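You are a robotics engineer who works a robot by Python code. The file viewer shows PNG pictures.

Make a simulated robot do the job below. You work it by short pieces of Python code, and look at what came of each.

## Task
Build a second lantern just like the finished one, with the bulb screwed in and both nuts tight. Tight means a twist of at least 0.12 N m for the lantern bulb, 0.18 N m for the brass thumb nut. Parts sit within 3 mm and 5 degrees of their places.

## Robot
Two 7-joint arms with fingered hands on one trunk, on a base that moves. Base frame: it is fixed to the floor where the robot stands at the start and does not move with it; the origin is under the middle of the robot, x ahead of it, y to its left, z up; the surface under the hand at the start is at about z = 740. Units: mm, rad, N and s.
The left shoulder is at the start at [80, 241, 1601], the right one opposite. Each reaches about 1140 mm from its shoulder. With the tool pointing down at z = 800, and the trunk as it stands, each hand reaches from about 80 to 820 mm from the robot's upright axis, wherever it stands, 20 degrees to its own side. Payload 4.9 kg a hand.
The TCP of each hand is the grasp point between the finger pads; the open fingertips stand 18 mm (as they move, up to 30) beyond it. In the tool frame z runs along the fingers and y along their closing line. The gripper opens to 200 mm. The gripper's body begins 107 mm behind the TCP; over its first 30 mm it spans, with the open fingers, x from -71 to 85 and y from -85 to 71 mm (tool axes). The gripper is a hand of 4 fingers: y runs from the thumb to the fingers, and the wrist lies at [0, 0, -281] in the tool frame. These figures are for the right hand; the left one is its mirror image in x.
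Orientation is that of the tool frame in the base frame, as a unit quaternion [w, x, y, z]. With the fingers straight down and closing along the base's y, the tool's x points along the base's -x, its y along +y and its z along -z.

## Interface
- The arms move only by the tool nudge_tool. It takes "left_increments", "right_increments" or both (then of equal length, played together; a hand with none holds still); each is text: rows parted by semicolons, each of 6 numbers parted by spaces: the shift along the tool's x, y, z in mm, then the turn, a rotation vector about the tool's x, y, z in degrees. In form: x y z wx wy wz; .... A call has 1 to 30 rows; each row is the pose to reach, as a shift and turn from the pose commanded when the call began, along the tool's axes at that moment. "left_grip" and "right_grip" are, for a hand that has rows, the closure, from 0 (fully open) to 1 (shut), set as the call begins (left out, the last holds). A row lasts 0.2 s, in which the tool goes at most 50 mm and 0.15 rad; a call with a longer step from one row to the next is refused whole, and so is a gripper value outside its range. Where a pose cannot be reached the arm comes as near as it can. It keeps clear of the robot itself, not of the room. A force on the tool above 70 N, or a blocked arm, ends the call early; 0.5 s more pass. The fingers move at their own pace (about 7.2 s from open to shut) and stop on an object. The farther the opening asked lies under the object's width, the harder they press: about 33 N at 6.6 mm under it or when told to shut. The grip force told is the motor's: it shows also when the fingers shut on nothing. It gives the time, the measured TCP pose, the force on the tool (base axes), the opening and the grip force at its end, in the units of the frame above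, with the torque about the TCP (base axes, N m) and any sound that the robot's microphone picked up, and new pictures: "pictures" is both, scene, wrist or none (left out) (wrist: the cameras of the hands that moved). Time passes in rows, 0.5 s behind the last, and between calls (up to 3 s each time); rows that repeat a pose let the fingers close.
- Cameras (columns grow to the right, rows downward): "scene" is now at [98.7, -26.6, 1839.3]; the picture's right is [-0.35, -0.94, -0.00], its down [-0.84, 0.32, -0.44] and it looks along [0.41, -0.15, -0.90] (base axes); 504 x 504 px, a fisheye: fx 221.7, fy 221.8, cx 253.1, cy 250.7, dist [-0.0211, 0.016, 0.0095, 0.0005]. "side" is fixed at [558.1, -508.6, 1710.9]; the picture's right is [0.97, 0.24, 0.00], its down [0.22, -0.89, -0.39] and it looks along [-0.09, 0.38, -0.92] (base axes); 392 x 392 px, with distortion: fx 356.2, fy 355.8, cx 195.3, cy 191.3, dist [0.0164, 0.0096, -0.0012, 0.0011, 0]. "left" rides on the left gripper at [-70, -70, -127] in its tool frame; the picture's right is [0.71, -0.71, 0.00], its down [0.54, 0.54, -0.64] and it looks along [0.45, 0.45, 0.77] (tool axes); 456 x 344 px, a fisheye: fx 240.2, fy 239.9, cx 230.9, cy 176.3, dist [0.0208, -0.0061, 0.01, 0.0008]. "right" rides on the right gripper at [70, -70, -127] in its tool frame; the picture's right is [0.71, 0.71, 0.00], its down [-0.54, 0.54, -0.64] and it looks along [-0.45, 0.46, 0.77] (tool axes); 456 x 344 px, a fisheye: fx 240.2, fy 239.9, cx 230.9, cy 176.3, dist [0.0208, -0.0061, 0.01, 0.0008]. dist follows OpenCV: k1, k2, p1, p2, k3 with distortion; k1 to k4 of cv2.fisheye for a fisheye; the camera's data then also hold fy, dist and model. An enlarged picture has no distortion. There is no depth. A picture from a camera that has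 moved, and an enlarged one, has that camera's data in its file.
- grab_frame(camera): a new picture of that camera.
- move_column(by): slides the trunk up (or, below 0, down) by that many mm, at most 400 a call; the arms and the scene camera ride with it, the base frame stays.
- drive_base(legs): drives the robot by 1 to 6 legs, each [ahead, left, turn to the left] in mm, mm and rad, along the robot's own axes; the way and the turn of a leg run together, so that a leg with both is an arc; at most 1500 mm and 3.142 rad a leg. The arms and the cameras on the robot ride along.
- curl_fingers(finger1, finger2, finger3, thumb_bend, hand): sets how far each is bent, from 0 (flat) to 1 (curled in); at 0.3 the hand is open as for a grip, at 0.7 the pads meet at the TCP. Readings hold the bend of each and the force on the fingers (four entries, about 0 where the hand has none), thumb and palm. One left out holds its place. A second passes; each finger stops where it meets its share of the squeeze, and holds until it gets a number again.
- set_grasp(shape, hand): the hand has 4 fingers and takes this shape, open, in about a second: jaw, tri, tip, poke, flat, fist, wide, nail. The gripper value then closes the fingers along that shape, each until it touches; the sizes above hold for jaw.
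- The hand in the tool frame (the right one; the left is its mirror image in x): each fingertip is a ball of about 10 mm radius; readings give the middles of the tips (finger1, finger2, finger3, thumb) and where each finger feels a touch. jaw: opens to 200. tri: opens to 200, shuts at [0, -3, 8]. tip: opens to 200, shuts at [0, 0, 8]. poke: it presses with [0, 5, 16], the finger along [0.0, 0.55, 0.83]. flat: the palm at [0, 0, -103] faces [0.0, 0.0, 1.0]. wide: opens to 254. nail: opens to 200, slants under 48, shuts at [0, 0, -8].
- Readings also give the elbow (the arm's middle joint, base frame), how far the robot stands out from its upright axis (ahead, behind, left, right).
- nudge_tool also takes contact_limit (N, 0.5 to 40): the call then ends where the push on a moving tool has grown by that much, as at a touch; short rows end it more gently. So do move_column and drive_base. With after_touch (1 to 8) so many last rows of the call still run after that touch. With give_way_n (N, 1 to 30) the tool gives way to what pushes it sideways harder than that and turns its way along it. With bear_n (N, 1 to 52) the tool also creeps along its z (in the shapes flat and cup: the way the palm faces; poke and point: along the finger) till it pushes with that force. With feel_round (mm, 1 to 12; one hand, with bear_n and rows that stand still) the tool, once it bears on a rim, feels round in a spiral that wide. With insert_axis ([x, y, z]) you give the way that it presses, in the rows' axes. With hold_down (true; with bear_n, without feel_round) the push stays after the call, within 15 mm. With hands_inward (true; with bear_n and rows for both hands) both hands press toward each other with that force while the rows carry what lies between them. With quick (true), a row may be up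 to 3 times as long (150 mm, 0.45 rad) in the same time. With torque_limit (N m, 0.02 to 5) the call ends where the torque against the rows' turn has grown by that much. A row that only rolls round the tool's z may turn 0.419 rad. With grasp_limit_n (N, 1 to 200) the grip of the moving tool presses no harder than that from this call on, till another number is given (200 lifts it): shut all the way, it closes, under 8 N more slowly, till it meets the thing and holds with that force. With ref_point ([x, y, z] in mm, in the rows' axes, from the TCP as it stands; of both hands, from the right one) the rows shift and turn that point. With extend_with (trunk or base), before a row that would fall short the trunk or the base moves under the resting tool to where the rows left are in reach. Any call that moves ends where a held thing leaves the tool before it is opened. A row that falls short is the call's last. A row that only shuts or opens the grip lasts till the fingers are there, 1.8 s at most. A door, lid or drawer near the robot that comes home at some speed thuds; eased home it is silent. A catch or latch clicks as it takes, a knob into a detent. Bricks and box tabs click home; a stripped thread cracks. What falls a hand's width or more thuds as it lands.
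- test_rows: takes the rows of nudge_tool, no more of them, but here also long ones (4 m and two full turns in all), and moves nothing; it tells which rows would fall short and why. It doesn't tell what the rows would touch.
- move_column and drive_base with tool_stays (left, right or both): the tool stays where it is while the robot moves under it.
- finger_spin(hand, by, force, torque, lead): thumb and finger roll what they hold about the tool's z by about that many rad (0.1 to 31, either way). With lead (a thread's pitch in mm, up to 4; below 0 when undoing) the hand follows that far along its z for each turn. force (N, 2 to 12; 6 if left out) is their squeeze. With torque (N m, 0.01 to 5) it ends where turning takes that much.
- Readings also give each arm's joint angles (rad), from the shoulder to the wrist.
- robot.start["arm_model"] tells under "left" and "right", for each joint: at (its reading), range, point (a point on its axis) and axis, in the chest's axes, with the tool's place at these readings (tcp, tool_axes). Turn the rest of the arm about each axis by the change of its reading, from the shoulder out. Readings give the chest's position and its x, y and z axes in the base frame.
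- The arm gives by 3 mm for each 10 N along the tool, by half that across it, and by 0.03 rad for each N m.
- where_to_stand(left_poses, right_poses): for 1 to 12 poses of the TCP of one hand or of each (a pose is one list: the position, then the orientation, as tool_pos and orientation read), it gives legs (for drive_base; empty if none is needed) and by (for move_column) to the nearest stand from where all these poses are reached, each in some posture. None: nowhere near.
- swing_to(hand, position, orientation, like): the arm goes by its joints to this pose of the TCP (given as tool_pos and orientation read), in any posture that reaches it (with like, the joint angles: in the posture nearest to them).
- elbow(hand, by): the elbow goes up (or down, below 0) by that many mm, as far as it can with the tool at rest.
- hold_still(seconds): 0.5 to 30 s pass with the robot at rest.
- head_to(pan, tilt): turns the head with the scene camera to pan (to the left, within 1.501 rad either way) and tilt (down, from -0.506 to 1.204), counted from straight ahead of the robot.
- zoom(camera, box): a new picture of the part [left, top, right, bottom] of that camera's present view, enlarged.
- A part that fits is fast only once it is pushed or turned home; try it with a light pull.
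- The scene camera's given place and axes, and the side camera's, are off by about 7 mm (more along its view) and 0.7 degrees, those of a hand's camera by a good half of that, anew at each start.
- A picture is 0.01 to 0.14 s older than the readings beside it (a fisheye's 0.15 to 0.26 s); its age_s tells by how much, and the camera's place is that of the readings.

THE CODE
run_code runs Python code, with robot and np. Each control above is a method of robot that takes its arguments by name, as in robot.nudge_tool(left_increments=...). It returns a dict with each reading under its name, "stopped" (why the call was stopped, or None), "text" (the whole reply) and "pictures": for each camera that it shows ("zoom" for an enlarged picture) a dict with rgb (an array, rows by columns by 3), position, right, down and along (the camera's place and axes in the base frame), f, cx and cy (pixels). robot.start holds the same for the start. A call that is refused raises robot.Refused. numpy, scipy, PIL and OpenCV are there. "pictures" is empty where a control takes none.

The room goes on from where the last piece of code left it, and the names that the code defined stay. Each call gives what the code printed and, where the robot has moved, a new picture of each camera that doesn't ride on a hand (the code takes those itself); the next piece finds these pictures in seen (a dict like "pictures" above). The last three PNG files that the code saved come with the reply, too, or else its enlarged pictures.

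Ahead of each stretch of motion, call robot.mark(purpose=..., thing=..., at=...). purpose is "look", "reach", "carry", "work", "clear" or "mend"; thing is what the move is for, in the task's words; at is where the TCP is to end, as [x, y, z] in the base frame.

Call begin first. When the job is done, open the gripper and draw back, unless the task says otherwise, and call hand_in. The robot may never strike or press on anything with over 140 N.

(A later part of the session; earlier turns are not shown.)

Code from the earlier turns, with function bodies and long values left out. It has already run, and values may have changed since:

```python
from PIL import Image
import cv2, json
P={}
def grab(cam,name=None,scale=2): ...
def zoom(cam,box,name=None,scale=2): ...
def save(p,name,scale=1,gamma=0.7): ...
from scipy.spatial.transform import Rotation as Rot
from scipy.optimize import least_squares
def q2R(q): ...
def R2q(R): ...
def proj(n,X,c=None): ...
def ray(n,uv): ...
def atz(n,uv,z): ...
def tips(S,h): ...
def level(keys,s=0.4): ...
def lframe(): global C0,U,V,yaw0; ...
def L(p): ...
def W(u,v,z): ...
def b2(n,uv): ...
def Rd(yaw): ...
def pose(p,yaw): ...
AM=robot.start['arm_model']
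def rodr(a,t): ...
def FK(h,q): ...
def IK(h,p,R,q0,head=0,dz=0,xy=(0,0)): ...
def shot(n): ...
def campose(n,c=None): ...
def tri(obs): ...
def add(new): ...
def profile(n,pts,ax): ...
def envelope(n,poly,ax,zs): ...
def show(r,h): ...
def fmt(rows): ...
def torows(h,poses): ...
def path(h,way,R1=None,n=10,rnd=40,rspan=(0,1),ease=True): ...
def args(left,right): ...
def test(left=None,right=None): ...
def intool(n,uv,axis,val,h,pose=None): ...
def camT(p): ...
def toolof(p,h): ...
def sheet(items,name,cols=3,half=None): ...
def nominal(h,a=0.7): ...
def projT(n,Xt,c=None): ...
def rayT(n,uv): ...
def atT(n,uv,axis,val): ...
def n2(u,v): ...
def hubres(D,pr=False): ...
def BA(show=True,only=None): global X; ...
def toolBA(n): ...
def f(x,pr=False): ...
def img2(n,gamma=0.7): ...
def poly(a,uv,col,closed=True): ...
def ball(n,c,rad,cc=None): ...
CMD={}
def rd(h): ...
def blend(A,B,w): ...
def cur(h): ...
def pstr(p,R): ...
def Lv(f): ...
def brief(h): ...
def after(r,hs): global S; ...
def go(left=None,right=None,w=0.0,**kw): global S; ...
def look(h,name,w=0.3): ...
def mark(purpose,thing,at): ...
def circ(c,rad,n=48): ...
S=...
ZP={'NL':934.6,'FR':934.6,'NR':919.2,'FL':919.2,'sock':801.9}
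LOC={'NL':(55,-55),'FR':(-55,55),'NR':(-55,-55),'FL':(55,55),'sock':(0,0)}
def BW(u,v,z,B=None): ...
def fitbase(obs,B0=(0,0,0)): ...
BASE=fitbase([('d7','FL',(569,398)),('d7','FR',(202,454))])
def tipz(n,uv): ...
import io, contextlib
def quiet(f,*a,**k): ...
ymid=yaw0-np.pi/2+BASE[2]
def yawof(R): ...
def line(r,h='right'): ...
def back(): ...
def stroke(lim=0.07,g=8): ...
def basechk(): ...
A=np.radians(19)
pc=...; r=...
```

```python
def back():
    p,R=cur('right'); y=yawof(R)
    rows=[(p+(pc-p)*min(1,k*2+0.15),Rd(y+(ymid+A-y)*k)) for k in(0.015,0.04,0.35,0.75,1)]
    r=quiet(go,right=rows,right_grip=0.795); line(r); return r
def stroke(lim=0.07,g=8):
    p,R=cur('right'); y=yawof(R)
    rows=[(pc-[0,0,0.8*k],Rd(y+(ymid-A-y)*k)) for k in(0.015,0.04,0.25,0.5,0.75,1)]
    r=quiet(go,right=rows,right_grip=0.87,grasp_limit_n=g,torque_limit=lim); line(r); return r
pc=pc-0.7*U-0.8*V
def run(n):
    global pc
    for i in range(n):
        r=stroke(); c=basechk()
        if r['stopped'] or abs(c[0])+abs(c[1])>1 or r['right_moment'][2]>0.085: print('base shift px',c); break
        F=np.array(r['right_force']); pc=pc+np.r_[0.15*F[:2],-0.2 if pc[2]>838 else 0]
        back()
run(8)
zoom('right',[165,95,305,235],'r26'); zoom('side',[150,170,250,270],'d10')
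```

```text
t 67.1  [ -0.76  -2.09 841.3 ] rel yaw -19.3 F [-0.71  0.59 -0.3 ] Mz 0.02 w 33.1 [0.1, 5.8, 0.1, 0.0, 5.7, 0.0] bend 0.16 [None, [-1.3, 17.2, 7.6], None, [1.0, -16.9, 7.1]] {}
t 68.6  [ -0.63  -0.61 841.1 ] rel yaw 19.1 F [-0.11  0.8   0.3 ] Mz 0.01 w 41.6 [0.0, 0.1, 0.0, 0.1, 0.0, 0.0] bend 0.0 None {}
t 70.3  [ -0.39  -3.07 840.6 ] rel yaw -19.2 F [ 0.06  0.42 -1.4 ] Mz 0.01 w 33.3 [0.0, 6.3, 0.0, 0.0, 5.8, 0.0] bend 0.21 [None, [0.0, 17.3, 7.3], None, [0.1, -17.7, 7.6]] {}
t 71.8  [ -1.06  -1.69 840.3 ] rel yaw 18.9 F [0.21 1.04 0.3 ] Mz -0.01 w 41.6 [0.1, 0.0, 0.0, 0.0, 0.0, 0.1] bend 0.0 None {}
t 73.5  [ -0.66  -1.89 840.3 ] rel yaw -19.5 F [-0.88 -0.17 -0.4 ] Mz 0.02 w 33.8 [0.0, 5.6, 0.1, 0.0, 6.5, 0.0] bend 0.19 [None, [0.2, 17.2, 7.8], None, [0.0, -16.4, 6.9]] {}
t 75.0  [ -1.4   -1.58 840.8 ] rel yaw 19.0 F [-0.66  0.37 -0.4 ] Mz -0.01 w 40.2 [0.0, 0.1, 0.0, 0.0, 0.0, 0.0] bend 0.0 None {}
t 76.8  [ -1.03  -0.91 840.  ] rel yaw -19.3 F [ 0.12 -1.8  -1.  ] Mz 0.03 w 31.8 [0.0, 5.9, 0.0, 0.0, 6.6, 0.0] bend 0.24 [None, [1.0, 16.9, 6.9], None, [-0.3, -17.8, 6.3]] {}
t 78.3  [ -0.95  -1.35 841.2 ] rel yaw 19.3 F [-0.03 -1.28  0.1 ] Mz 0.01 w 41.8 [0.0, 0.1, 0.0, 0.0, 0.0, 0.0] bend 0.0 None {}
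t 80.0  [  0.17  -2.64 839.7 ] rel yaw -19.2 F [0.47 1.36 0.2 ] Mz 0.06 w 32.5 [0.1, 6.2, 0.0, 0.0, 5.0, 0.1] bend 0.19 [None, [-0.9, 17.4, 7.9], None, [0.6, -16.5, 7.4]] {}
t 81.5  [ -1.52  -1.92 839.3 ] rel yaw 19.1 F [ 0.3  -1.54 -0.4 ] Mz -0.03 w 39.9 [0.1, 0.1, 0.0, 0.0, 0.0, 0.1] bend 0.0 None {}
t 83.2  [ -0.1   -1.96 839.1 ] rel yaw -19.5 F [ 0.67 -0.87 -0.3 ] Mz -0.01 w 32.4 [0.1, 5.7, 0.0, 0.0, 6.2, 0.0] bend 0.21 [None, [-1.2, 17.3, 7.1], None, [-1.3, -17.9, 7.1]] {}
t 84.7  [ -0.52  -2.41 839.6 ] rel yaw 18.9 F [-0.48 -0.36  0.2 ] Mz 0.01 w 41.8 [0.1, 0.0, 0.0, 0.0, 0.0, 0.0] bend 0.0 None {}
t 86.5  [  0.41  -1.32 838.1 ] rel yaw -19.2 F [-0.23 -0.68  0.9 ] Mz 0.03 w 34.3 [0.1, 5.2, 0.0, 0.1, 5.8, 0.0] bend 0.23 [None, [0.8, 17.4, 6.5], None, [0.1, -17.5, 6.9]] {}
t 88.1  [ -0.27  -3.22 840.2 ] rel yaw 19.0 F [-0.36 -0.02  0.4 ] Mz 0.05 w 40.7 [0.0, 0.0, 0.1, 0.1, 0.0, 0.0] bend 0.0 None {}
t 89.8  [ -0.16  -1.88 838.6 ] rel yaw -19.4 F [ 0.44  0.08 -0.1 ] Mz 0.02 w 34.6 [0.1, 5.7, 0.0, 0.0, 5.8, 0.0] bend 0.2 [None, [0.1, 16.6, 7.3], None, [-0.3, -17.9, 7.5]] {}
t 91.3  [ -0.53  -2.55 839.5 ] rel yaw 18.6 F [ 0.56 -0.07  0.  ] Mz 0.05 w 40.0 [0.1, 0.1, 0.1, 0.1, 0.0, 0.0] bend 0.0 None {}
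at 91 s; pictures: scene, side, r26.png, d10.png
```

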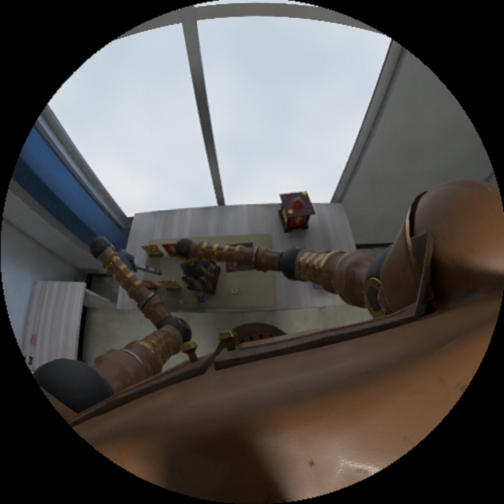

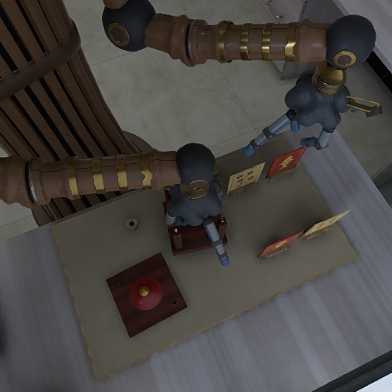

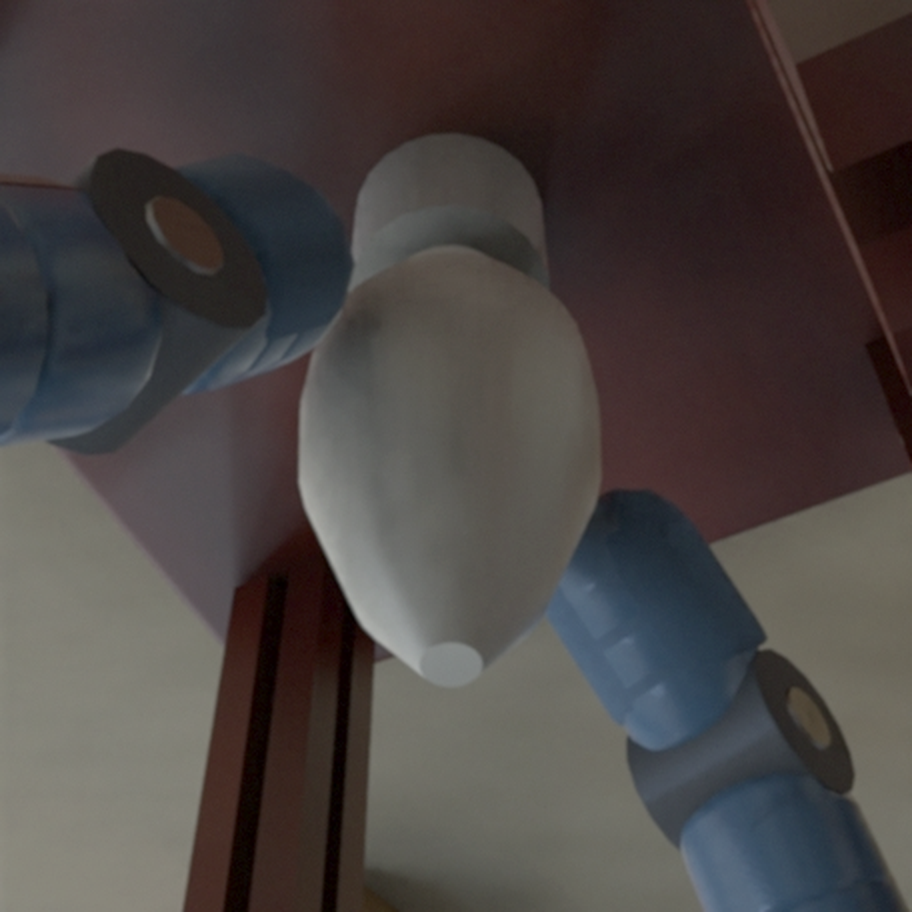

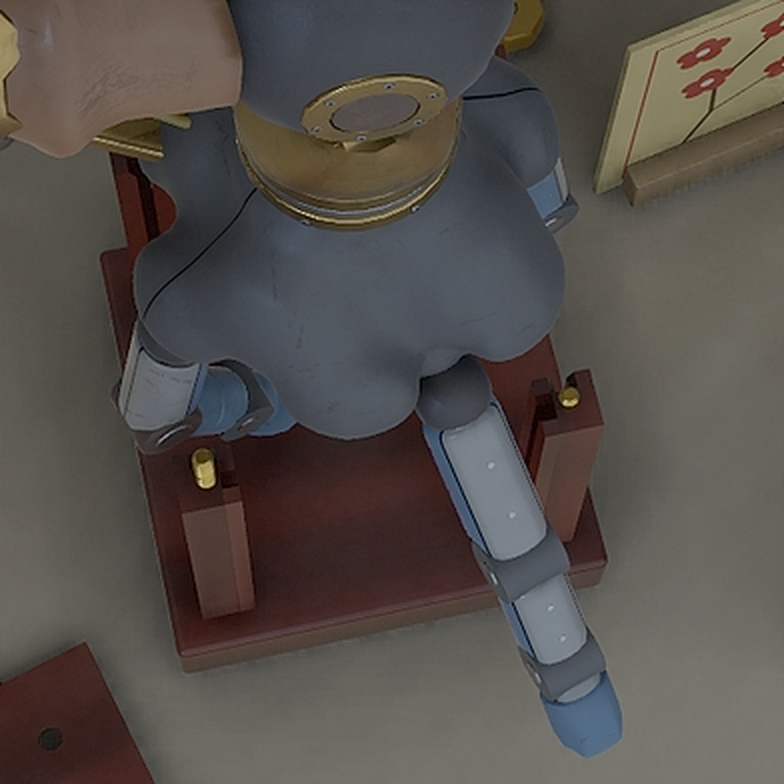

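```python
run(8)
zoom('right',[165,95,305,235],'r27'); zoom('side',[150,170,250,270],'d11')
```

```text
t 93.0  [  0.34  -1.88 837.7 ] rel yaw -19.2 F [0.22 1.68 1.7 ] Mz 0.02 w 32.0 [0.0, 6.4, 0.1, 0.1, 6.5, 0.0] bend 0.21 [None, [0.4, 16.9, 6.6], None, [0.3, -17.3, 7.4]] {}
t 94.5  [ -0.    -1.76 838.8 ] rel yaw 18.8 F [ 0.74 -0.31 -0.2 ] Mz -0.01 w 41.7 [0.0, 0.0, 0.1, 0.0, 0.0, 0.0] bend 0.0 None {}
t 96.2  [ -1.34  -2.16 838.9 ] rel yaw -19.2 F [0.76 0.33 0.2 ] Mz -0.01 w 32.9 [0.1, 6.3, 0.0, 0.0, 6.1, 0.1] bend 0.21 [None, [-1.3, 16.9, 7.7], None, [-0.3, -17.0, 6.5]] {}
t 97.7  [  0.18  -2.   839.  ] rel yaw 18.9 F [-0.66  0.37  0.  ] Mz 0.02 w 40.5 [0.0, 0.0, 0.1, 0.0, 0.1, 0.0] bend 0.0 None {}
t 99.8  [ -0.23  -2.44 838.9 ] rel yaw -19.0 F [ 0.98  0.37 -0.2 ] Mz 0.01 w 31.8 [0.1, 7.1, 0.0, 0.0, 5.7, 0.0] bend 0.17 [None, [-1.3, 16.7, 6.4], None, [1.4, -18.1, 6.7]] {}
t 101.3  [ -0.98  -1.63 839.3 ] rel yaw 18.9 F [ 0.36  0.02 -0.2 ] Mz -0.02 w 40.2 [0.0, 0.0, 0.1, 0.1, 0.0, 0.0] bend 0.0 None {}
t 103.0  [ -0.47  -0.49 837.8 ] rel yaw -19.5 F [-1.77 -0.98 -0.5 ] Mz 0.03 w 31.6 [0.0, 5.9, 0.0, 0.0, 7.9, 0.0] bend 0.17 [None, [-0.9, 16.4, 8.2], None, [0.4, -17.2, 7.8]] {}
t 105.2  [  0.23  -3.22 838.9 ] rel yaw 18.9 F [0.34 0.38 0.4 ] Mz 0.01 w 41.3 [0.0, 0.1, 0.0, 0.0, 0.0, 0.1] bend 0.0 None {}
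t 106.9  [ -0.33  -3.15 838.5 ] rel yaw -19.6 F [ 3.08  0.09 -0.2 ] Mz 0.04 w 33.6 [0.0, 6.8, 0.0, 0.0, 3.9, 0.0] bend 0.22 [None, [-0.4, 18.7, 8.0], None, [-1.3, -17.2, 7.0]] {}
t 108.4  [ -1.78  -2.24 838.6 ] rel yaw 18.8 F [ 0.89 -0.83 -0.1 ] Mz 0.01 w 40.4 [0.0, 0.0, 0.0, 0.1, 0.0, 0.0] bend 0.0 None {}
t 110.1  [ -0.12  -4.24 838.3 ] rel yaw -19.2 F [ 0.35  1.52 -0.1 ] Mz 0.03 w 33.0 [0.1, 6.5, 0.0, 0.0, 5.5, 0.0] bend 0.21 [None, [-1.4, 16.0, 8.4], None, [-1.6, -17.1, 8.5]] {}
t 111.6  [  0.55  -0.84 839.8 ] rel yaw 18.8 F [ 0.07 -0.58  0.7 ] Mz -0.03 w 40.3 [0.0, 0.0, 0.0, 0.0, 0.0, 0.0] bend 0.18 None {}
t 113.3  [ -0.37  -1.29 840.1 ] rel yaw -19.6 F [-1.14  2.15  3.2 ] Mz 0.03 w 32.9 [0.0, 6.5, 0.1, 0.0, 6.1, 0.1] bend 0.23 [None, [-0.5, 15.7, 7.2], None, [0.1, -17.4, 7.4]] {}
t 114.8  [ -1.63  -1.12 841.2 ] rel yaw 18.8 F [-0.78 -0.47 -0.5 ] Mz 0.06 w 40.1 [0.0, 0.0, 0.1, 0.0, 0.1, 0.1] bend 0.0 None {}
t 116.5  [ -0.72  -0.17 838.4 ] rel yaw -19.2 F [-1.53  0.85  0.1 ] Mz 0.04 w 32.9 [0.0, 5.5, 0.1, 0.0, 6.6, 0.0] bend 0.21 [None, [-0.2, 16.1, 6.4], None, [0.2, -17.3, 7.8]] {}
t 118.1  [ -0.61  -0.97 839.4 ] rel yaw 18.9 F [ 0.92  0.45 -0.5 ] Mz 0.01 w 41.9 [0.1, 0.0, 0.0, 0.0, 0.0, 0.1] bend 0.0 None {}
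at 118 s; pictures: scene, side, r27.png, d11.png
```

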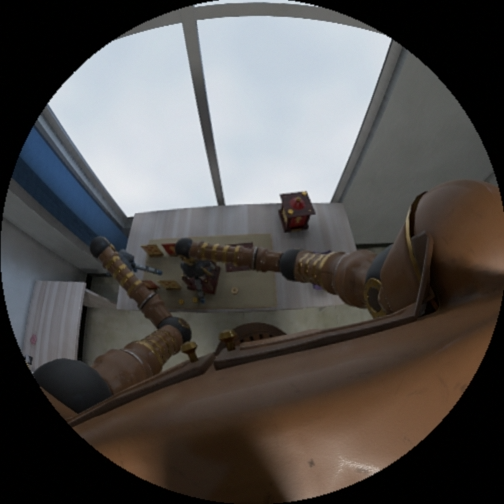

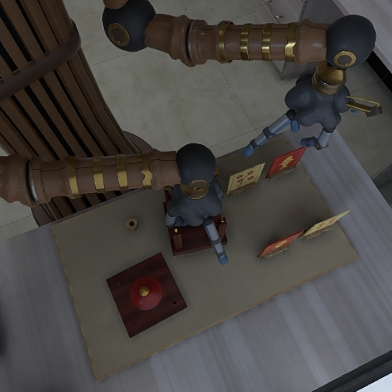

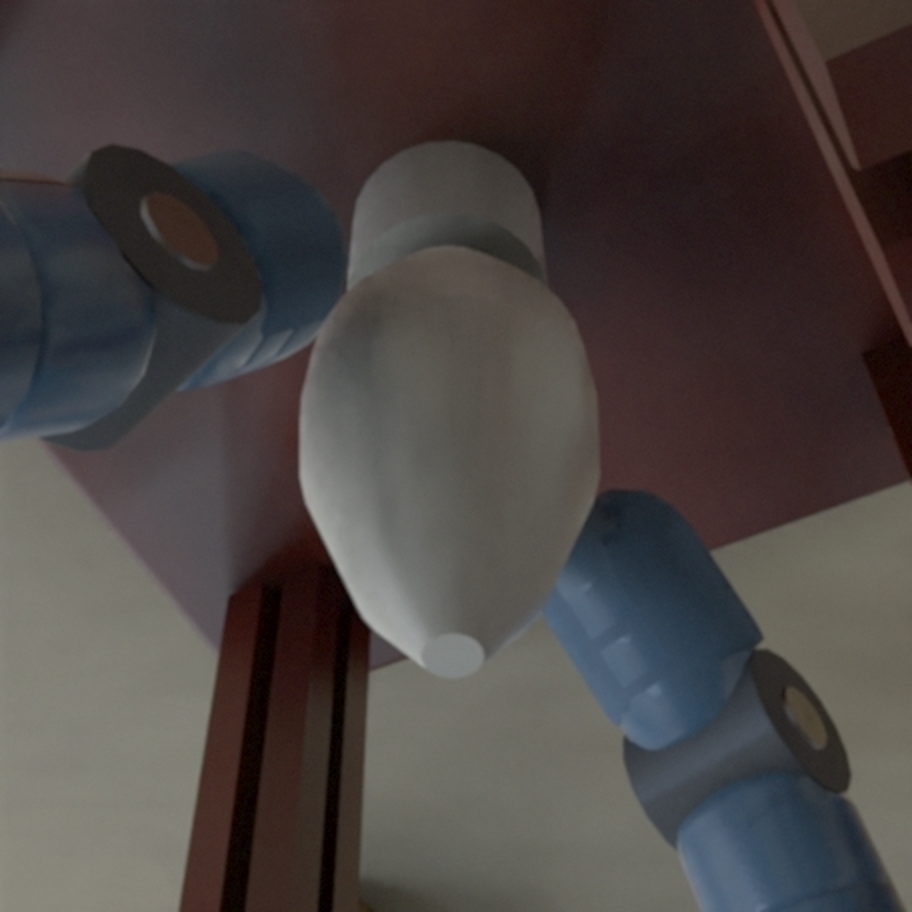

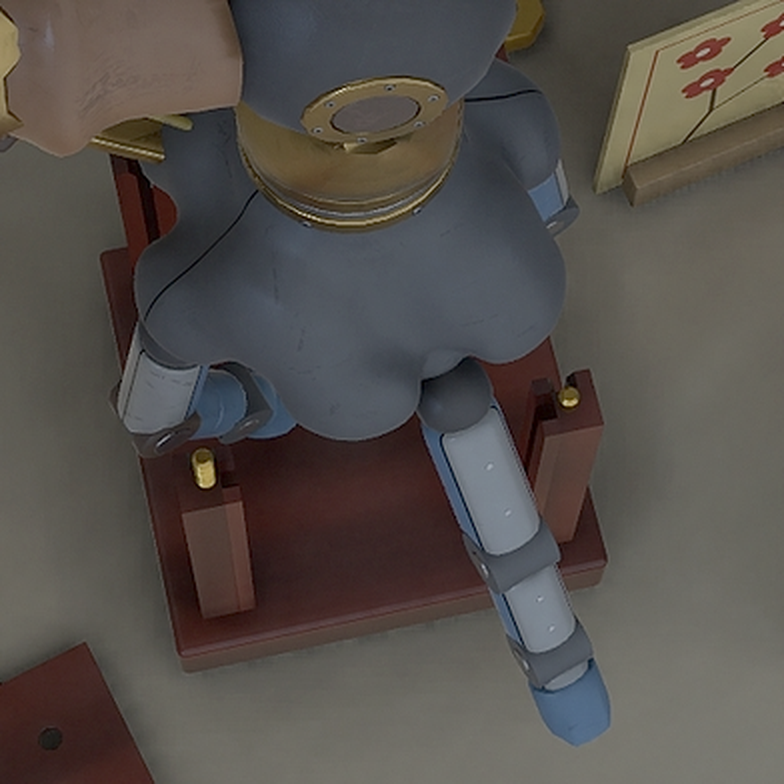

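```python
def back():
    p,R=cur('right'); y=yawof(R)
    rows=[(p+(pc-p)*min(1,k*2+0.15),Rd(y+(ymid+A-y)*k)) for k in(0.015,0.04,0.35,0.75,1)]
    r=quiet(go,right=rows,right_grip=0.795)
    if r['stopped'] or np.linalg.norm(r['right_force'])>2.5: line(r)
    return r
run(8)
zoom('right',[165,95,305,235],'r28'); zoom('side',[150,170,250,270],'d12')
```

```text
t 120.3 stopped in row 6 (right hand): the torque grew by the amount [  0.12  -1.92 838.7 ] rel yaw -19.0 F [ 0.73 -1.45  0.6 ] Mz 0.11 w 33.0 [0.1, 5.8, 0.1, 0.0, 5.4, 0.1] bend 0.22 [None, [-0.5, 16.9, 8.0], None, [-1.1, -16.9, 7.9]] {}
base shift px (np.int64(0), np.int64(0), 0.99)
at 120 s; pictures: scene, side, r28.png, d12.png
```

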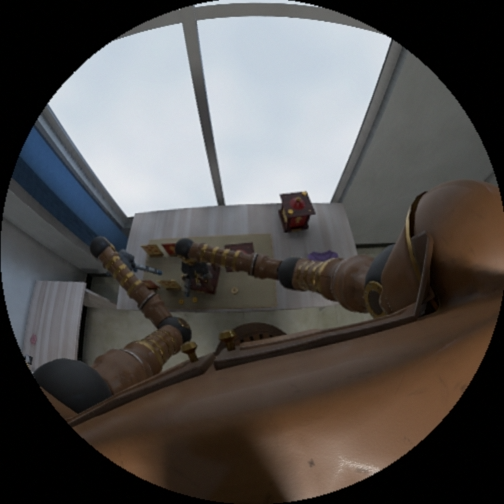

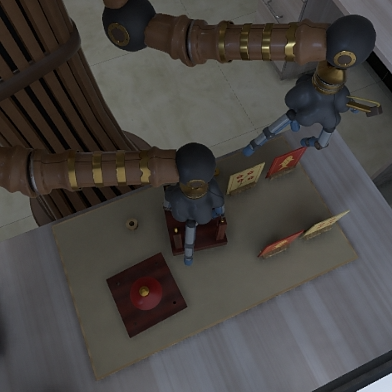

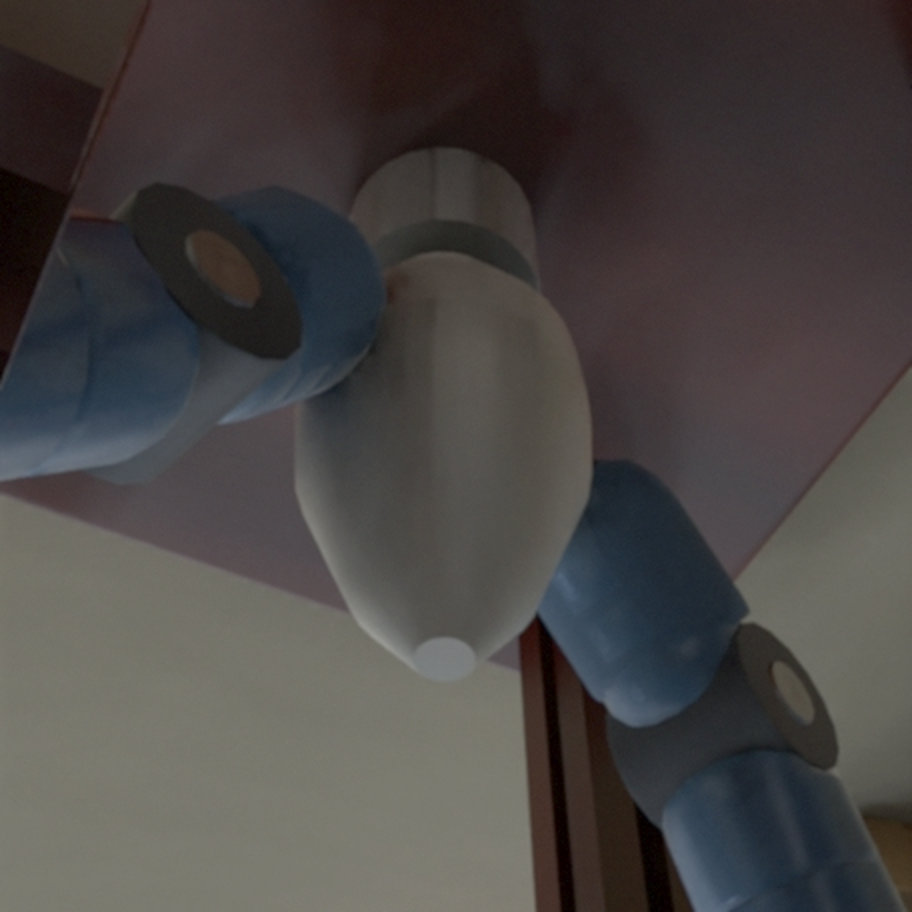

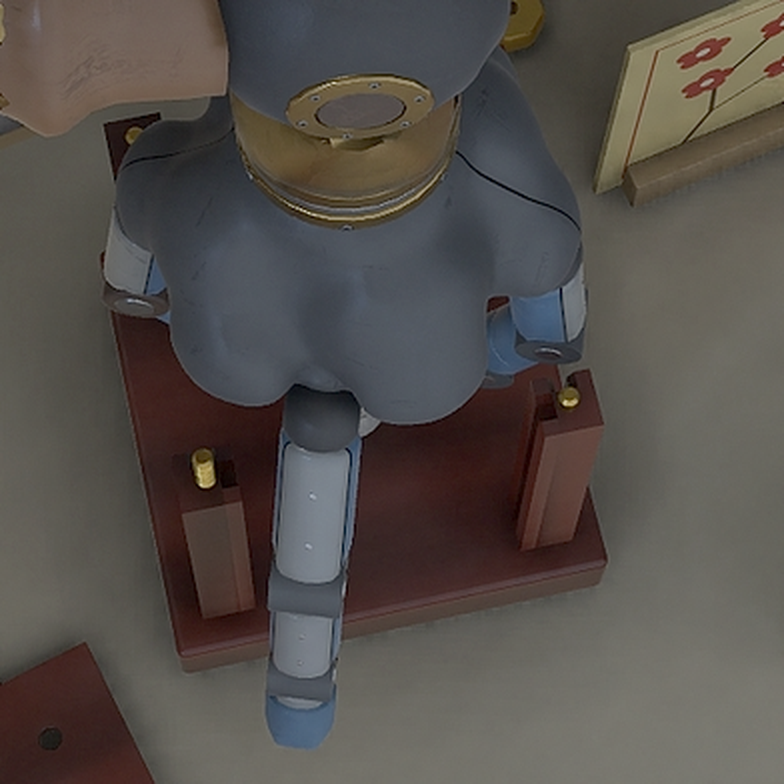

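```python
CMD['right']=(pc-[0,0,0.8],Rd(ymid-A))
A0=A; A=np.radians(14); back(); A=A0
p,R=cur('right'); y=yawof(R)
rows=[(pc,Rd(y-np.radians(0.5))),(pc,Rd(y-np.radians(1))),(pc-[0,0,0.7],Rd(y-np.radians(1.5))),(pc-[0,0,1.5],Rd(y-np.radians(2.5)))]+[(pc-[0,0,2],Rd(y-np.radians(2.5+1.25*i))) for i in range(1,24)]
r=quiet(go,right=rows,right_grip=0.88,grasp_limit_n=14,torque_limit=0.155); line(r); print(basechk()); print([k for k in r if k not in robot.start])
```

```text
t 125.7 stopped in row 12 (right hand): the torque grew by the amoun [ -1.83  -3.16 839.9 ] rel yaw 2.8 F [-0.95  1.41  0.7 ] Mz 0.21 w 32.0 [0.0, 11.3, 0.0, 0.1, 12.8, 0.1] bend 0.26 [None, [1.2, 17.3, 7.7], None, [-0.3, -17.2, 8.0]] {}
(np.int64(0), np.int64(0), 0.99)
['right_touch', "right joints allow a turn about the tool's z of", 'stopped in row 12 (right hand)']
at 126 s; pictures: scene, side, 194_zoom.png
```

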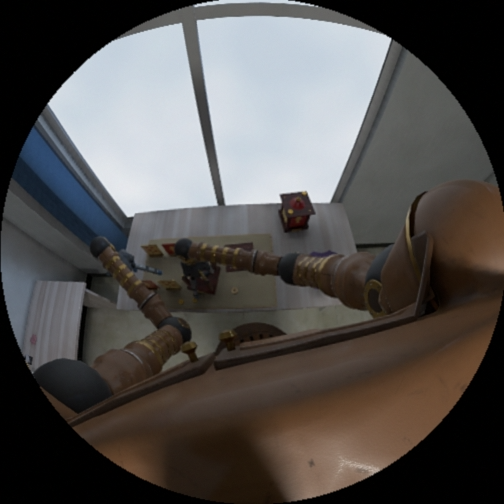

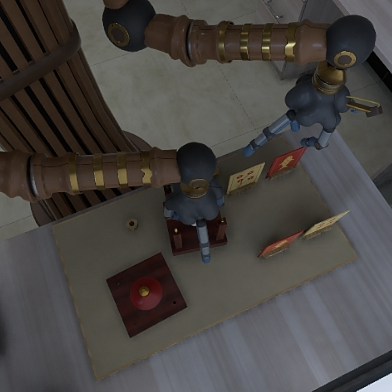

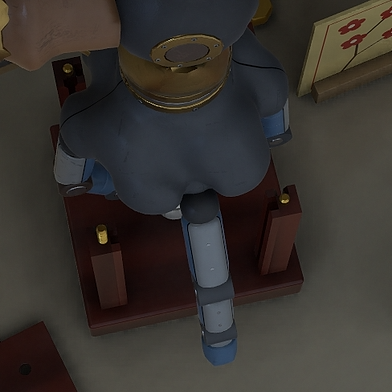

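```python
CMD['right']=(pc-[0,0,2],rd('right')[1]); CMD['right']=blend(CMD['right'],rd('right'),0.4); CMD['right']=(CMD['right'][0],Rd(yawof(CMD['right'][1])))
TX=[10,22,36,110,144.5]
def fchain(x):
    I=lambda v:np.interp(x,TX,v)
    return np.array([[55,-115],[I([54,63.5,74.5,93,98]),I([-42.5,-44,-46.5,-55,-59])],[I([25,36.5,50,107,126]),I([-12.5,-13.3,-14,-16,-29])],[x,I([8,8.2,8.2,8,-12.3])]])
def handpts(h,w,x1=144.5,x3=144.5):
    sg=1 if h=='right' else -1; out=[]
    for nm,d,x in(('f1',(sg,0),x1),('f2',(0,1),w/2+10),('f3',(-sg,0),x3),('th',(0,-1),w/2+10)):
        c=fchain(x)
        for i,(ra,rb) in enumerate(((13,13),(12,11),(11,10))):
            for t in np.linspace(0,1,12 if i==0 else 7):
                q=c[i]*(1-t)+c[i+1]*t; out.append((nm+str(i),[d[0]*q[0],d[1]*q[0],q[1]],ra*(1-t)+rb*t))
    for z in(-103,-115,-130,-145,-165):
        for rr in((71,50,25) if z==-103 else (71,)):
            for a in np.linspace(0,2*np.pi,48,endpoint=False): out.append(('palm',[rr*np.cos(a),rr*np.sin(a),z],0))
    out.append(('cam',[70*sg,-70,-132],24))
    return [o[0] for o in out],np.array([o[1] for o in out],float),np.array([o[2] for o in out],float)
def box(c,hs,yaw):
    Rz=Rot.from_euler('z',yaw).as_matrix()
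    def f(p):
        q=np.abs((p-c)@Rz)-hs; return np.linalg.norm(np.maximum(q,0),axis=1)+np.minimum(q.max(1),0)
    return f
def cyl(c,r,z0,z1):
    def f(p):
        q=np.c_[np.linalg.norm(p[:,:2]-np.array(c)[:2],axis=1)-r,np.abs(p[:,2]-(z0+z1)/2)-(z1-z0)/2]; return np.linalg.norm(np.maximum(q,0),axis=1)+np.minimum(q.max(1),0)
    return f
PAN={k:(X[k+'L']+X[k+'R'])/2 for k in 'ABCD'}
ROOF=np.mean([X[k] for k in('hFL','hFR','hNL','hNR')],0)
def world(skip=(),roof_on=False):
    yb=yaw0+BASE[2]; O={'table':box(W(-100,150,727),[800,322,20.5],yaw0),'base':box(BW(0,0,764),[75,75,16],yb),'bulb':cyl(BW(0,0,0),16.6,780,850),'bulbtip':cyl(BW(0,0,0),8,850,865),'ring':cyl(W(-160,-70,0),16,747,764),'cloth':box(W(-640,0,760),[125,125,25],yaw0)}
    for k in('NL','NR','FL','FR'):
        O['post'+k]=box(BW(*LOC[k],846),[9,9,66],yb); O['stud'+k]=cyl(BW(*LOC[k],0),3,912,ZP[k]+.5)
    for k in 'ABCD':
        O['pan'+k]=box(PAN[k]-[0,0,65],[50,2,65],yaw0); O['stand'+k]=box(np.r_[PAN[k][:2],756],[40,13,9],yaw0)
    for k in('nut1','nut2'): O[k]=cyl(X[k],13.5,747,762.5)
    c,z=(BW(0,0,0),920.5) if roof_on else (ROOF,756)
    O['roof']=box(np.r_[c[:2],z-4],[80,80,4],yb if roof_on else yaw0+0.066); O['knob']=cyl(c,13,z,z+42); O['knobtop']=cyl(c,5,z,z+48); O['cone']=cyl(c,30,z,z+11)
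    return {k:v for k,v in O.items() if k not in skip}
def clear(h,poses,w,O,x1=144.5,x3=144.5,top=6,sub=3):
    nm,Pt,rad=handpts(h,w,x1,x3); best={}
    ps=[poses[0]]+[blend(poses[i],poses[i+1],(j+1)/sub) for i in range(len(poses)-1) for j in range(sub)]
    for i,(p,R) in enumerate(ps):
        Q=p+Pt@R.T
        for k,f in O.items():
            d=f(Q)-rad; j=d.argmin()
            if k not in best or d[j]<best[k][0]: best[k]=(round(float(d[j]),1),nm[j],round(i/sub,1))
    return sorted(best.items(),key=lambda a:a[1][0])[:top]
def Rt(yaw,tilt): return Rd(yaw)@Rot.from_euler('y',np.radians(tilt)).as_matrix()
def tcp(pinch,R): return np.array(pinch)-R@[0,0,8.2]
n2p=np.r_[X['nut2'][:2],758.5]
for al in(7,36,39,42):
    for th in(10,14):
        R=Rt(yaw0-np.radians(90+al),-th); print(al,th,Lv(-R[:,2]),clear('right',[(tcp(n2p,R),R)],40,world(('nut2','table')),top=4))
zoom('side',[178,160,228,210],'d13')
```

```text
7 10 [ 0.02 -0.17  0.98] [('bulb', (4.0, 'f31', 0.0)), ('postNL', (5.4, 'f30', 0.0)), ('base', (13.8, 'f32', 0.0)), ('nut1', (13.9, 'f22', 0.0))]
7 14 [ 0.03 -0.24  0.97] [('bulb', (4.2, 'f32', 0.0)), ('postNL', (5.4, 'f30', 0.0)), ('nut1', (13.3, 'f22', 0.0)), ('bulbtip', (21.7, 'f31', 0.0))]
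36 10 [ 0.1  -0.14  0.98] [('bulb', (2.6, 'f31', 0.0)), ('postNL', (7.0, 'palm', 0.0)), ('base', (13.8, 'f32', 0.0)), ('postNR', (18.9, 'f31', 0.0))]
36 14 [ 0.14 -0.2   0.97] [('bulb', (2.8, 'f32', 0.0)), ('postNL', (14.5, 'palm', 0.0)), ('postNR', (19.0, 'f31', 0.0)), ('bulbtip', (20.8, 'f31', 0.0))]
39 10 [ 0.11 -0.13  0.98] [('postNL', (6.4, 'palm', 0.0)), ('bulb', (8.8, 'f31', 0.0)), ('base', (13.8, 'f32', 0.0)), ('postNR', (13.9, 'f31', 0.0))]
39 14 [ 0.15 -0.19  0.97] [('bulb', (8.9, 'f32', 0.0)), ('postNL', (13.2, 'palm', 0.0)), ('postNR', (14.0, 'f31', 0.0)), ('base', (19.7, 'f21', 0.0))]
42 10 [ 0.12 -0.13  0.98] [('postNL', (6.4, 'palm', 0.0)), ('postNR', (8.9, 'f31', 0.0)), ('base', (13.8, 'f32', 0.0)), ('bulb', (14.9, 'f31', 0.0))]
42 14 [ 0.16 -0.18  0.97] [('postNR', (9.0, 'f31', 0.0)), ('postNL', (12.0, 'palm', 0.0)), ('bulb', (15.0, 'f31', 0.0)), ('base', (17.3, 'f21', 0.0))]
at 126 s; pictures: d13.png
```

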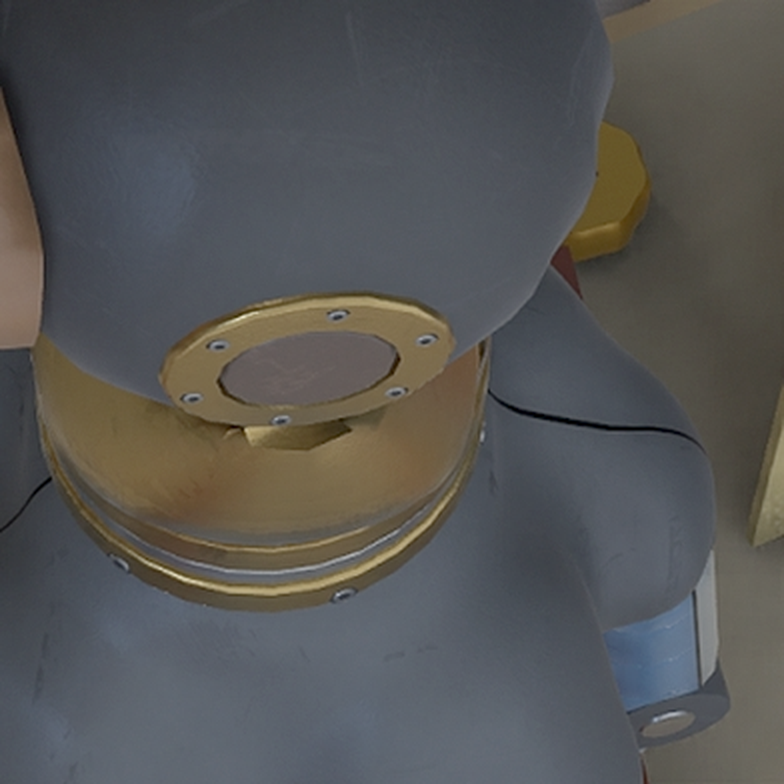

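```python
def rect(n,c,z,half=22,px=10,gamma=0.7):
    g=np.arange(-half,half,1/px); uu,vv=np.meshgrid(-g,-g)
    Q=np.r_[np.array(c)[:2],z]+uu.reshape(-1,1)*U+vv.reshape(-1,1)*V; m=((proj(n,Q)-0.5)/2).astype(np.float32).reshape(len(g),len(g),2)
    a=((np.asarray(P[n]['rgb'])/255.)**gamma*255).astype(np.uint8); return cv2.remap(a,m[...,0],m[...,1],cv2.INTER_CUBIC)
Image.fromarray(np.vstack([np.hstack([rect(n,X[k],762.4) for n in('s12','r11','d0')]) for k in('nut2','nut1')])).save('a.png')
print(L(S['left_elbow']),L(S['right_elbow']))
Rn=Rt(yaw0-np.radians(130),-13)
p,R=cur('right')
pr=[(p+[0,0,0.4],R),(p+[0,0,1.2],R)]+path('right',[np.r_[p[:2],975],tcp(n2p,Rn)+[0,0,205],tcp(n2p,Rn)+[0,0,22]],Rn,n=24,rnd=50,rspan=(0.22,0.6))
print(clear('right',pr,42,world(('table',))))
test(right=pr)
```

```text
[  -4.57 -327.14 1174.5 ] [-388.29 -135.64 1199.2 ]
[('bulb', (3.0, 'f22', 3.3)), ('studFR', (6.8, 'palm', 0.0)), ('studNL', (8.3, 'palm', 0.0)), ('postNL', (10.9, 'palm', 23.7)), ('bulbtip', (11.6, 'f22', 4.3)), ('postNR', (12.3, 'f31', 25.0))]
right hand would fall short: row 16, 17, 18, 19, 20, 21, 22, 23, 24, 25, 26 (row 16: the arm would meet the other arm; short by 23.0 mm and 0.07 rad; another posture of the arm reaches the last pose; with extend_with the robot looks for a place from which the rows are in reach)
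right fingertips at the last pose, as now bent (base frame): [[465.0, 12.0, 756.0], [483.0, -101.0, 783.0], [454.0, -214.0, 809.0], [435.0, -100.0, 783.0]]
at 126 s; pictures: scene, side, a.png
```

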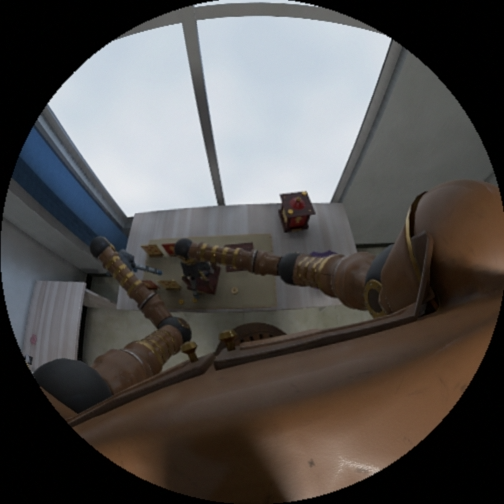

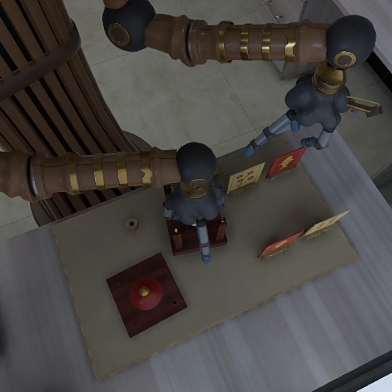

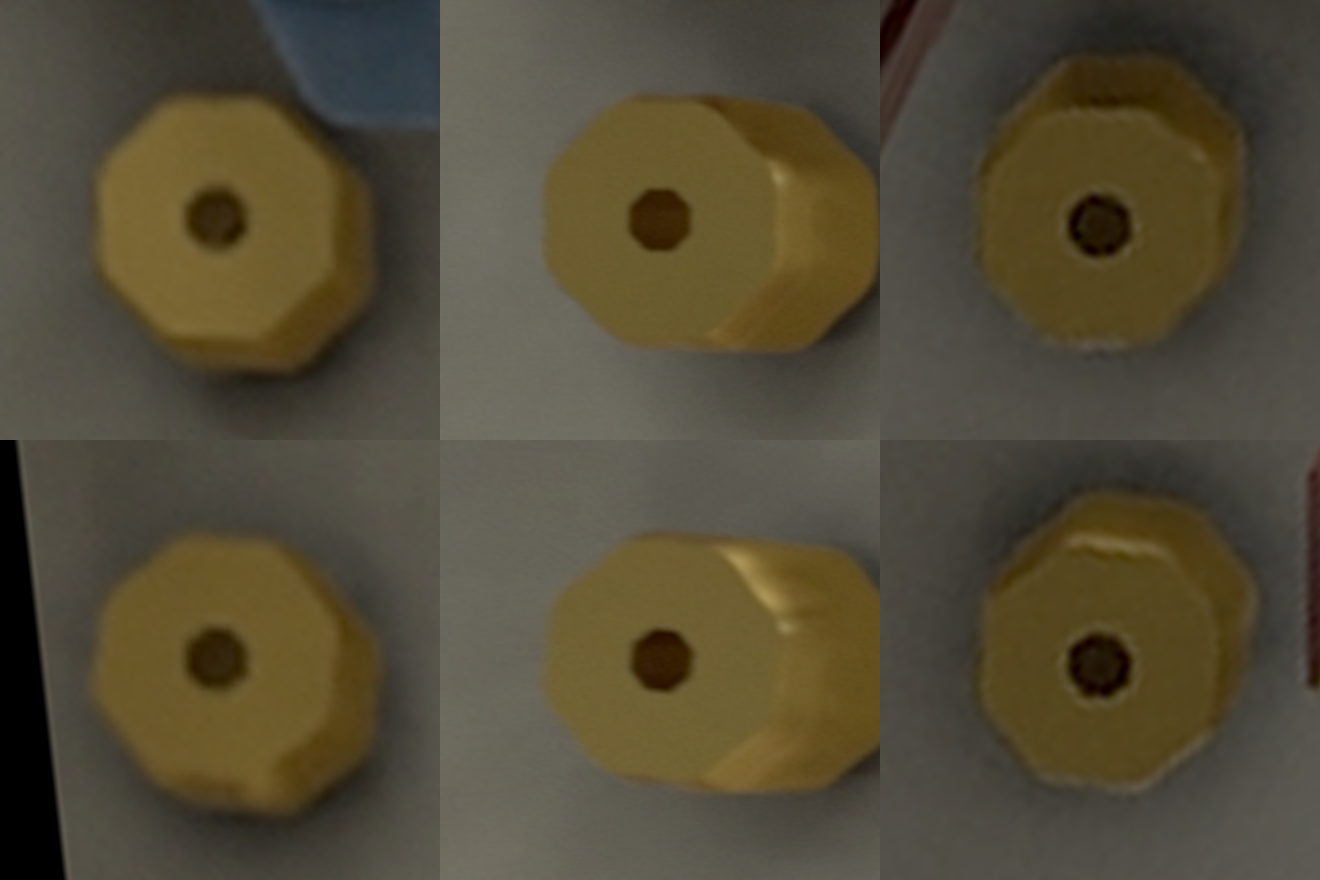

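```python
def chest(): return np.array(S['chest position']),np.array(S['chest axes']).T
def FKw(h,q):
    c,A_=chest(); p,R,e=FK(h,q); return A_@p+c,A_@R,A_@e+c
def IKw(h,p,R,q0,fix=None):
    rg=np.array(AM[h]['range']); q0=np.clip(q0,rg[:,0]+.011,rg[:,1]-.011)
    def f(q):
        a,b,_=FKw(h,q); return np.r_[a-p,300*Rot.from_matrix(b@R.T).as_rotvec(),0.3*(q-q0),[] if fix is None else 30*(q[fix[0]]-fix[1])]
    s=least_squares(f,q0,bounds=(rg[:,0]+.01,rg[:,1]-.01)); return s.x,np.linalg.norm(s.fun[:6])
q0=np.array(S['left_joint angles']); print(q0,L(FKw('left',q0)[0]),L(FKw('left',q0)[2]))
def segd(p,a,b):
    t=np.clip((p-a)@(b-a)/((b-a)@(b-a)),0,1); return np.linalg.norm(p-a-t*(b-a))
RB=Rt(yaw0,3); print(Lv(-RB[:,2]))
pB=tcp(PAN['B']+[0,0,80],RB)
for q3 in(1.06,0.5,0.2,0,-0.3):
    q,e=IKw('left',pB,RB,q0,(2,q3)); el=FKw('left',q)[2]; wr=pB+RB@[0,0,-281]
    dev=max(np.linalg.norm(FKw('left',q0+(q-q0)*t)[0]-(FKw('left',q0)[0]*(1-t)+pB*t)) for t in np.linspace(0,1,11))
    print(q,round(e,1),L(el),'dev',round(dev),'dist',[int(segd(p+R@[0,0,-281],el,wr)) for p,R in pr[12:24]])
```

```text
[-0.58  0.27  1.06  1.73 -0.25 -1.86  2.29] [300.6  -52.85 973.23] [  -0.04 -328.74 1174.96]
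[0.05 0.   1.  ]
[-0.53  0.31  1.06  1.68 -0.25 -1.87  2.26] 0.0 [   2.93 -312.2  1180.97] dev 0 dist [147, 117, 87, 63, 57, 63, 74, 87, 101, 114, 127, 138]
[-0.11  0.2   0.5   1.68 -0.06 -1.89  2.43] 0.0 [  47.03 -354.04 1169.39] dev 10 dist [180, 151, 122, 99, 93, 96, 102, 111, 122, 132, 142, 152]
[ 0.15  0.19  0.2   1.68  0.   -1.89  2.48] 0.0 [  63.58 -367.38 1167.9 ] dev 21 dist [190, 162, 134, 111, 106, 108, 114, 122, 131, 141, 151, 160]
[ 0.32  0.18  0.    1.68  0.04 -1.89  2.52] 0.0 [  73.89 -375.15 1167.63] dev 29 dist [196, 168, 140, 118, 113, 115, 121, 128, 138, 147, 156, 165]
[ 0.58  0.19 -0.3   1.68  0.1  -1.89  2.58] 0.0 [  89.91 -386.47 1168.12] dev 43 dist [205, 177, 150, 129, 124, 126, 131, 139, 147, 157, 165, 174]
at 126 s; pictures: none, as the robot has not moved
```

```python
from scipy.interpolate import PchipInterpolator
def spline(keys,n):
    # keys: (t, pinch xyz, yaw, tilt)
    T=np.array([k[0] for k in keys],float); Y=np.array([np.r_[k[1],k[2],k[3]] for k in keys]); f=PchipInterpolator(T,Y)
    out=[]
    for t in np.linspace(T[0],T[-1],n+1)[1:]:
        y=f(t); R=Rt(y[3],y[4]); out.append((tcp(y[:3],R),R))
    return out
def pinch(h): p,R=cur(h); return p+R@[0,0,8.2]
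d2r=np.radians
p0=pinch('right'); y0=yawof(cur('right')[1]); yn=yaw0-d2r(130.5)
keys=[(0,p0,y0,0),(2,p0+[0,0,1.5],y0,0),(4,p0+[0,0,35],y0,0),(6,W(0,-4,912),y0,0),(8,W(14,-45,930),yaw0-d2r(108),0),(10,W(36,-98,915),yaw0-d2r(122),-1),(12,W(46,-116,872),yn,-5),(15,n2p+[0,0,55],yn,-12),(18,n2p+[0,0,20],yn,-13)]
pr=spline(keys,18)
print(clear('right',pr[4:],42,world(('table',))))
el=np.array(S['left_elbow']); wr=cur('left')[0]+[0,0,281]
print([int(segd(p+R@[0,0,-281],el,wr)) for p,R in pr])
test(right=pr)
```

```text
[('studNL', (-2.4, 'f22', 3.7)), ('postNL', (5.7, 'f22', 4.0)), ('postNR', (11.2, 'f31', 8.7)), ('bulb', (11.9, 'f31', 12.3)), ('nut2', (13.7, 'f22', 13.0)), ('studFR', (14.8, 'f32', 4.7))]
[255, 255, 251, 244, 239, 234, 219, 194, 164, 135, 116, 106, 107, 114, 125, 137, 147, 155]
right hand would fall short: row 13, 14, 15 (row 13: the arm would meet the other arm; short by 5.0 mm and 0.017 rad; another posture of the arm reaches the last pose; with extend_with the robot looks for a place from which the rows are in reach)
right fingertips at the last pose, as now bent (base frame): [[466.0, 12.0, 754.0], [483.0, -101.0, 781.0], [453.0, -214.0, 807.0], [435.0, -100.0, 781.0]]
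at 126 s; pictures: scene, side
```

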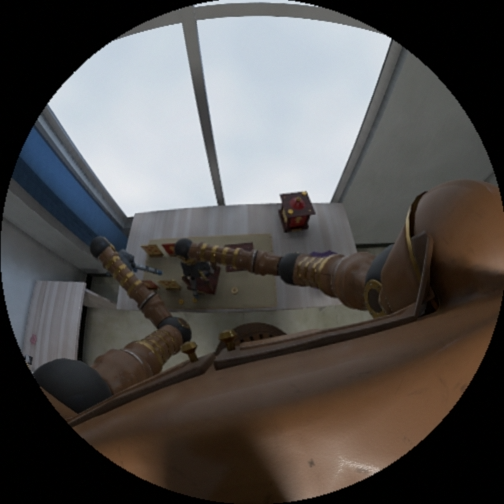

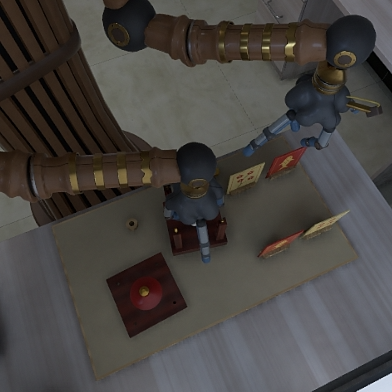

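```python
keys=[(0,p0,y0,0),(2,p0+[0,0,1.0],y0,0),(4,p0+[0,0,30],y0,0),(6,W(-1,-4,915),y0,0),(8,W(6,-48,945),yaw0-d2r(106),0),(10,W(30,-100,925),yaw0-d2r(120),-1),(12,W(46,-117,875),yn,-6),(15,n2p+[0,0,55],yn,-12),(18,n2p+[0,0,20],yn,-13)]
pr=spline(keys,18)
cl=clear('right',pr[4:],42,world(('table',))); print(cl)
pl=path('left',[W(335,-95,975)],Rt(yaw0,3),n=9); pl+= [pl[-1]]*9
t=robot.test_rows(**args(pl,pr))['text']; print(t)
if t.startswith('every') and cl[0][1][0]>8:
    mark('reach','brass thumb nut',tcp(n2p,pr[-1][1]))
    r=go(pl,pr,right_grip=0.79)
    look('right','r29'); zoom('right',[165,95,305,235],'r30'); print(proj('r30',X['nut2']),S['right_fingertips'])
```

```text
[('postNL', (10.4, 'palm', 11.7)), ('postNR', (11.2, 'f31', 8.7)), ('bulb', (11.9, 'f31', 12.3)), ('studNL', (12.1, 'f22', 3.7)), ('nut2', (13.7, 'f22', 13.0)), ('studFR', (17.8, 'f32', 4.7))]
every row is in reach
left fingertips at the last pose, as now bent (base frame): [[814.0, 147.0, 981.0], [686.0, 75.0, 966.0], [585.0, -29.0, 996.0], [712.0, 41.0, 967.0]]
right fingertips at the last pose, as now bent (base frame): [[466.0, 12.0, 754.0], [483.0, -101.0, 781.0], [453.0, -214.0, 807.0], [435.0, -100.0, 781.0]]
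t 129.8 stopped None
left read L [335.64 -96.07 975.3 ] yaw 0.01 lean [-3.08 -0.2 ] | cmd L [335. -95. 975.] yaw -0.00 lean [-3. -0.]
   F [ 0.3 -0.4  0.8] M [ 0.   -0.02 -0.04] w 23.3 gf 0.0 [0.1, 0.0, 0.0, 0.0, 0.0, 0.0] tips [0.1, 20.6, 8.6] [0.8, -22.0, 8.4] q [-0.47  0.28  1.09  1.75 -0.23 -1.92  2.15]
right read L [  48.07 -117.22  786.9 ] yaw -130.52 lean [-8.54 10.17] | cmd L [  46.98 -116.83  786.49] yaw -130.50 lean [-8.37  9.8 ]
   F [-0.43  0.56  0.4 ] M [-0.02  0.03  0.02] w 42.0 gf 0.1 [0.0, 0.0, 0.0, 0.0, 0.1, 0.0] tips [-0.1, 30.4, 7.9] [-0.1, -30.1, 7.9] q [-0.34  0.45 -1.1   1.07  0.24 -1.46  0.77]
right cam L [  46.99 -115.17  785.55] yaw -130.71 lean [-8.58 10.01]
[464.83 333.91] [[146.6, -0.2, -13.9], [-0.1, 30.4, 7.9], [-145.7, 0.1, -13.3], [-0.1, -30.1, 7.9]]
at 130 s; pictures: scene, side, r29.png, r30.png
```

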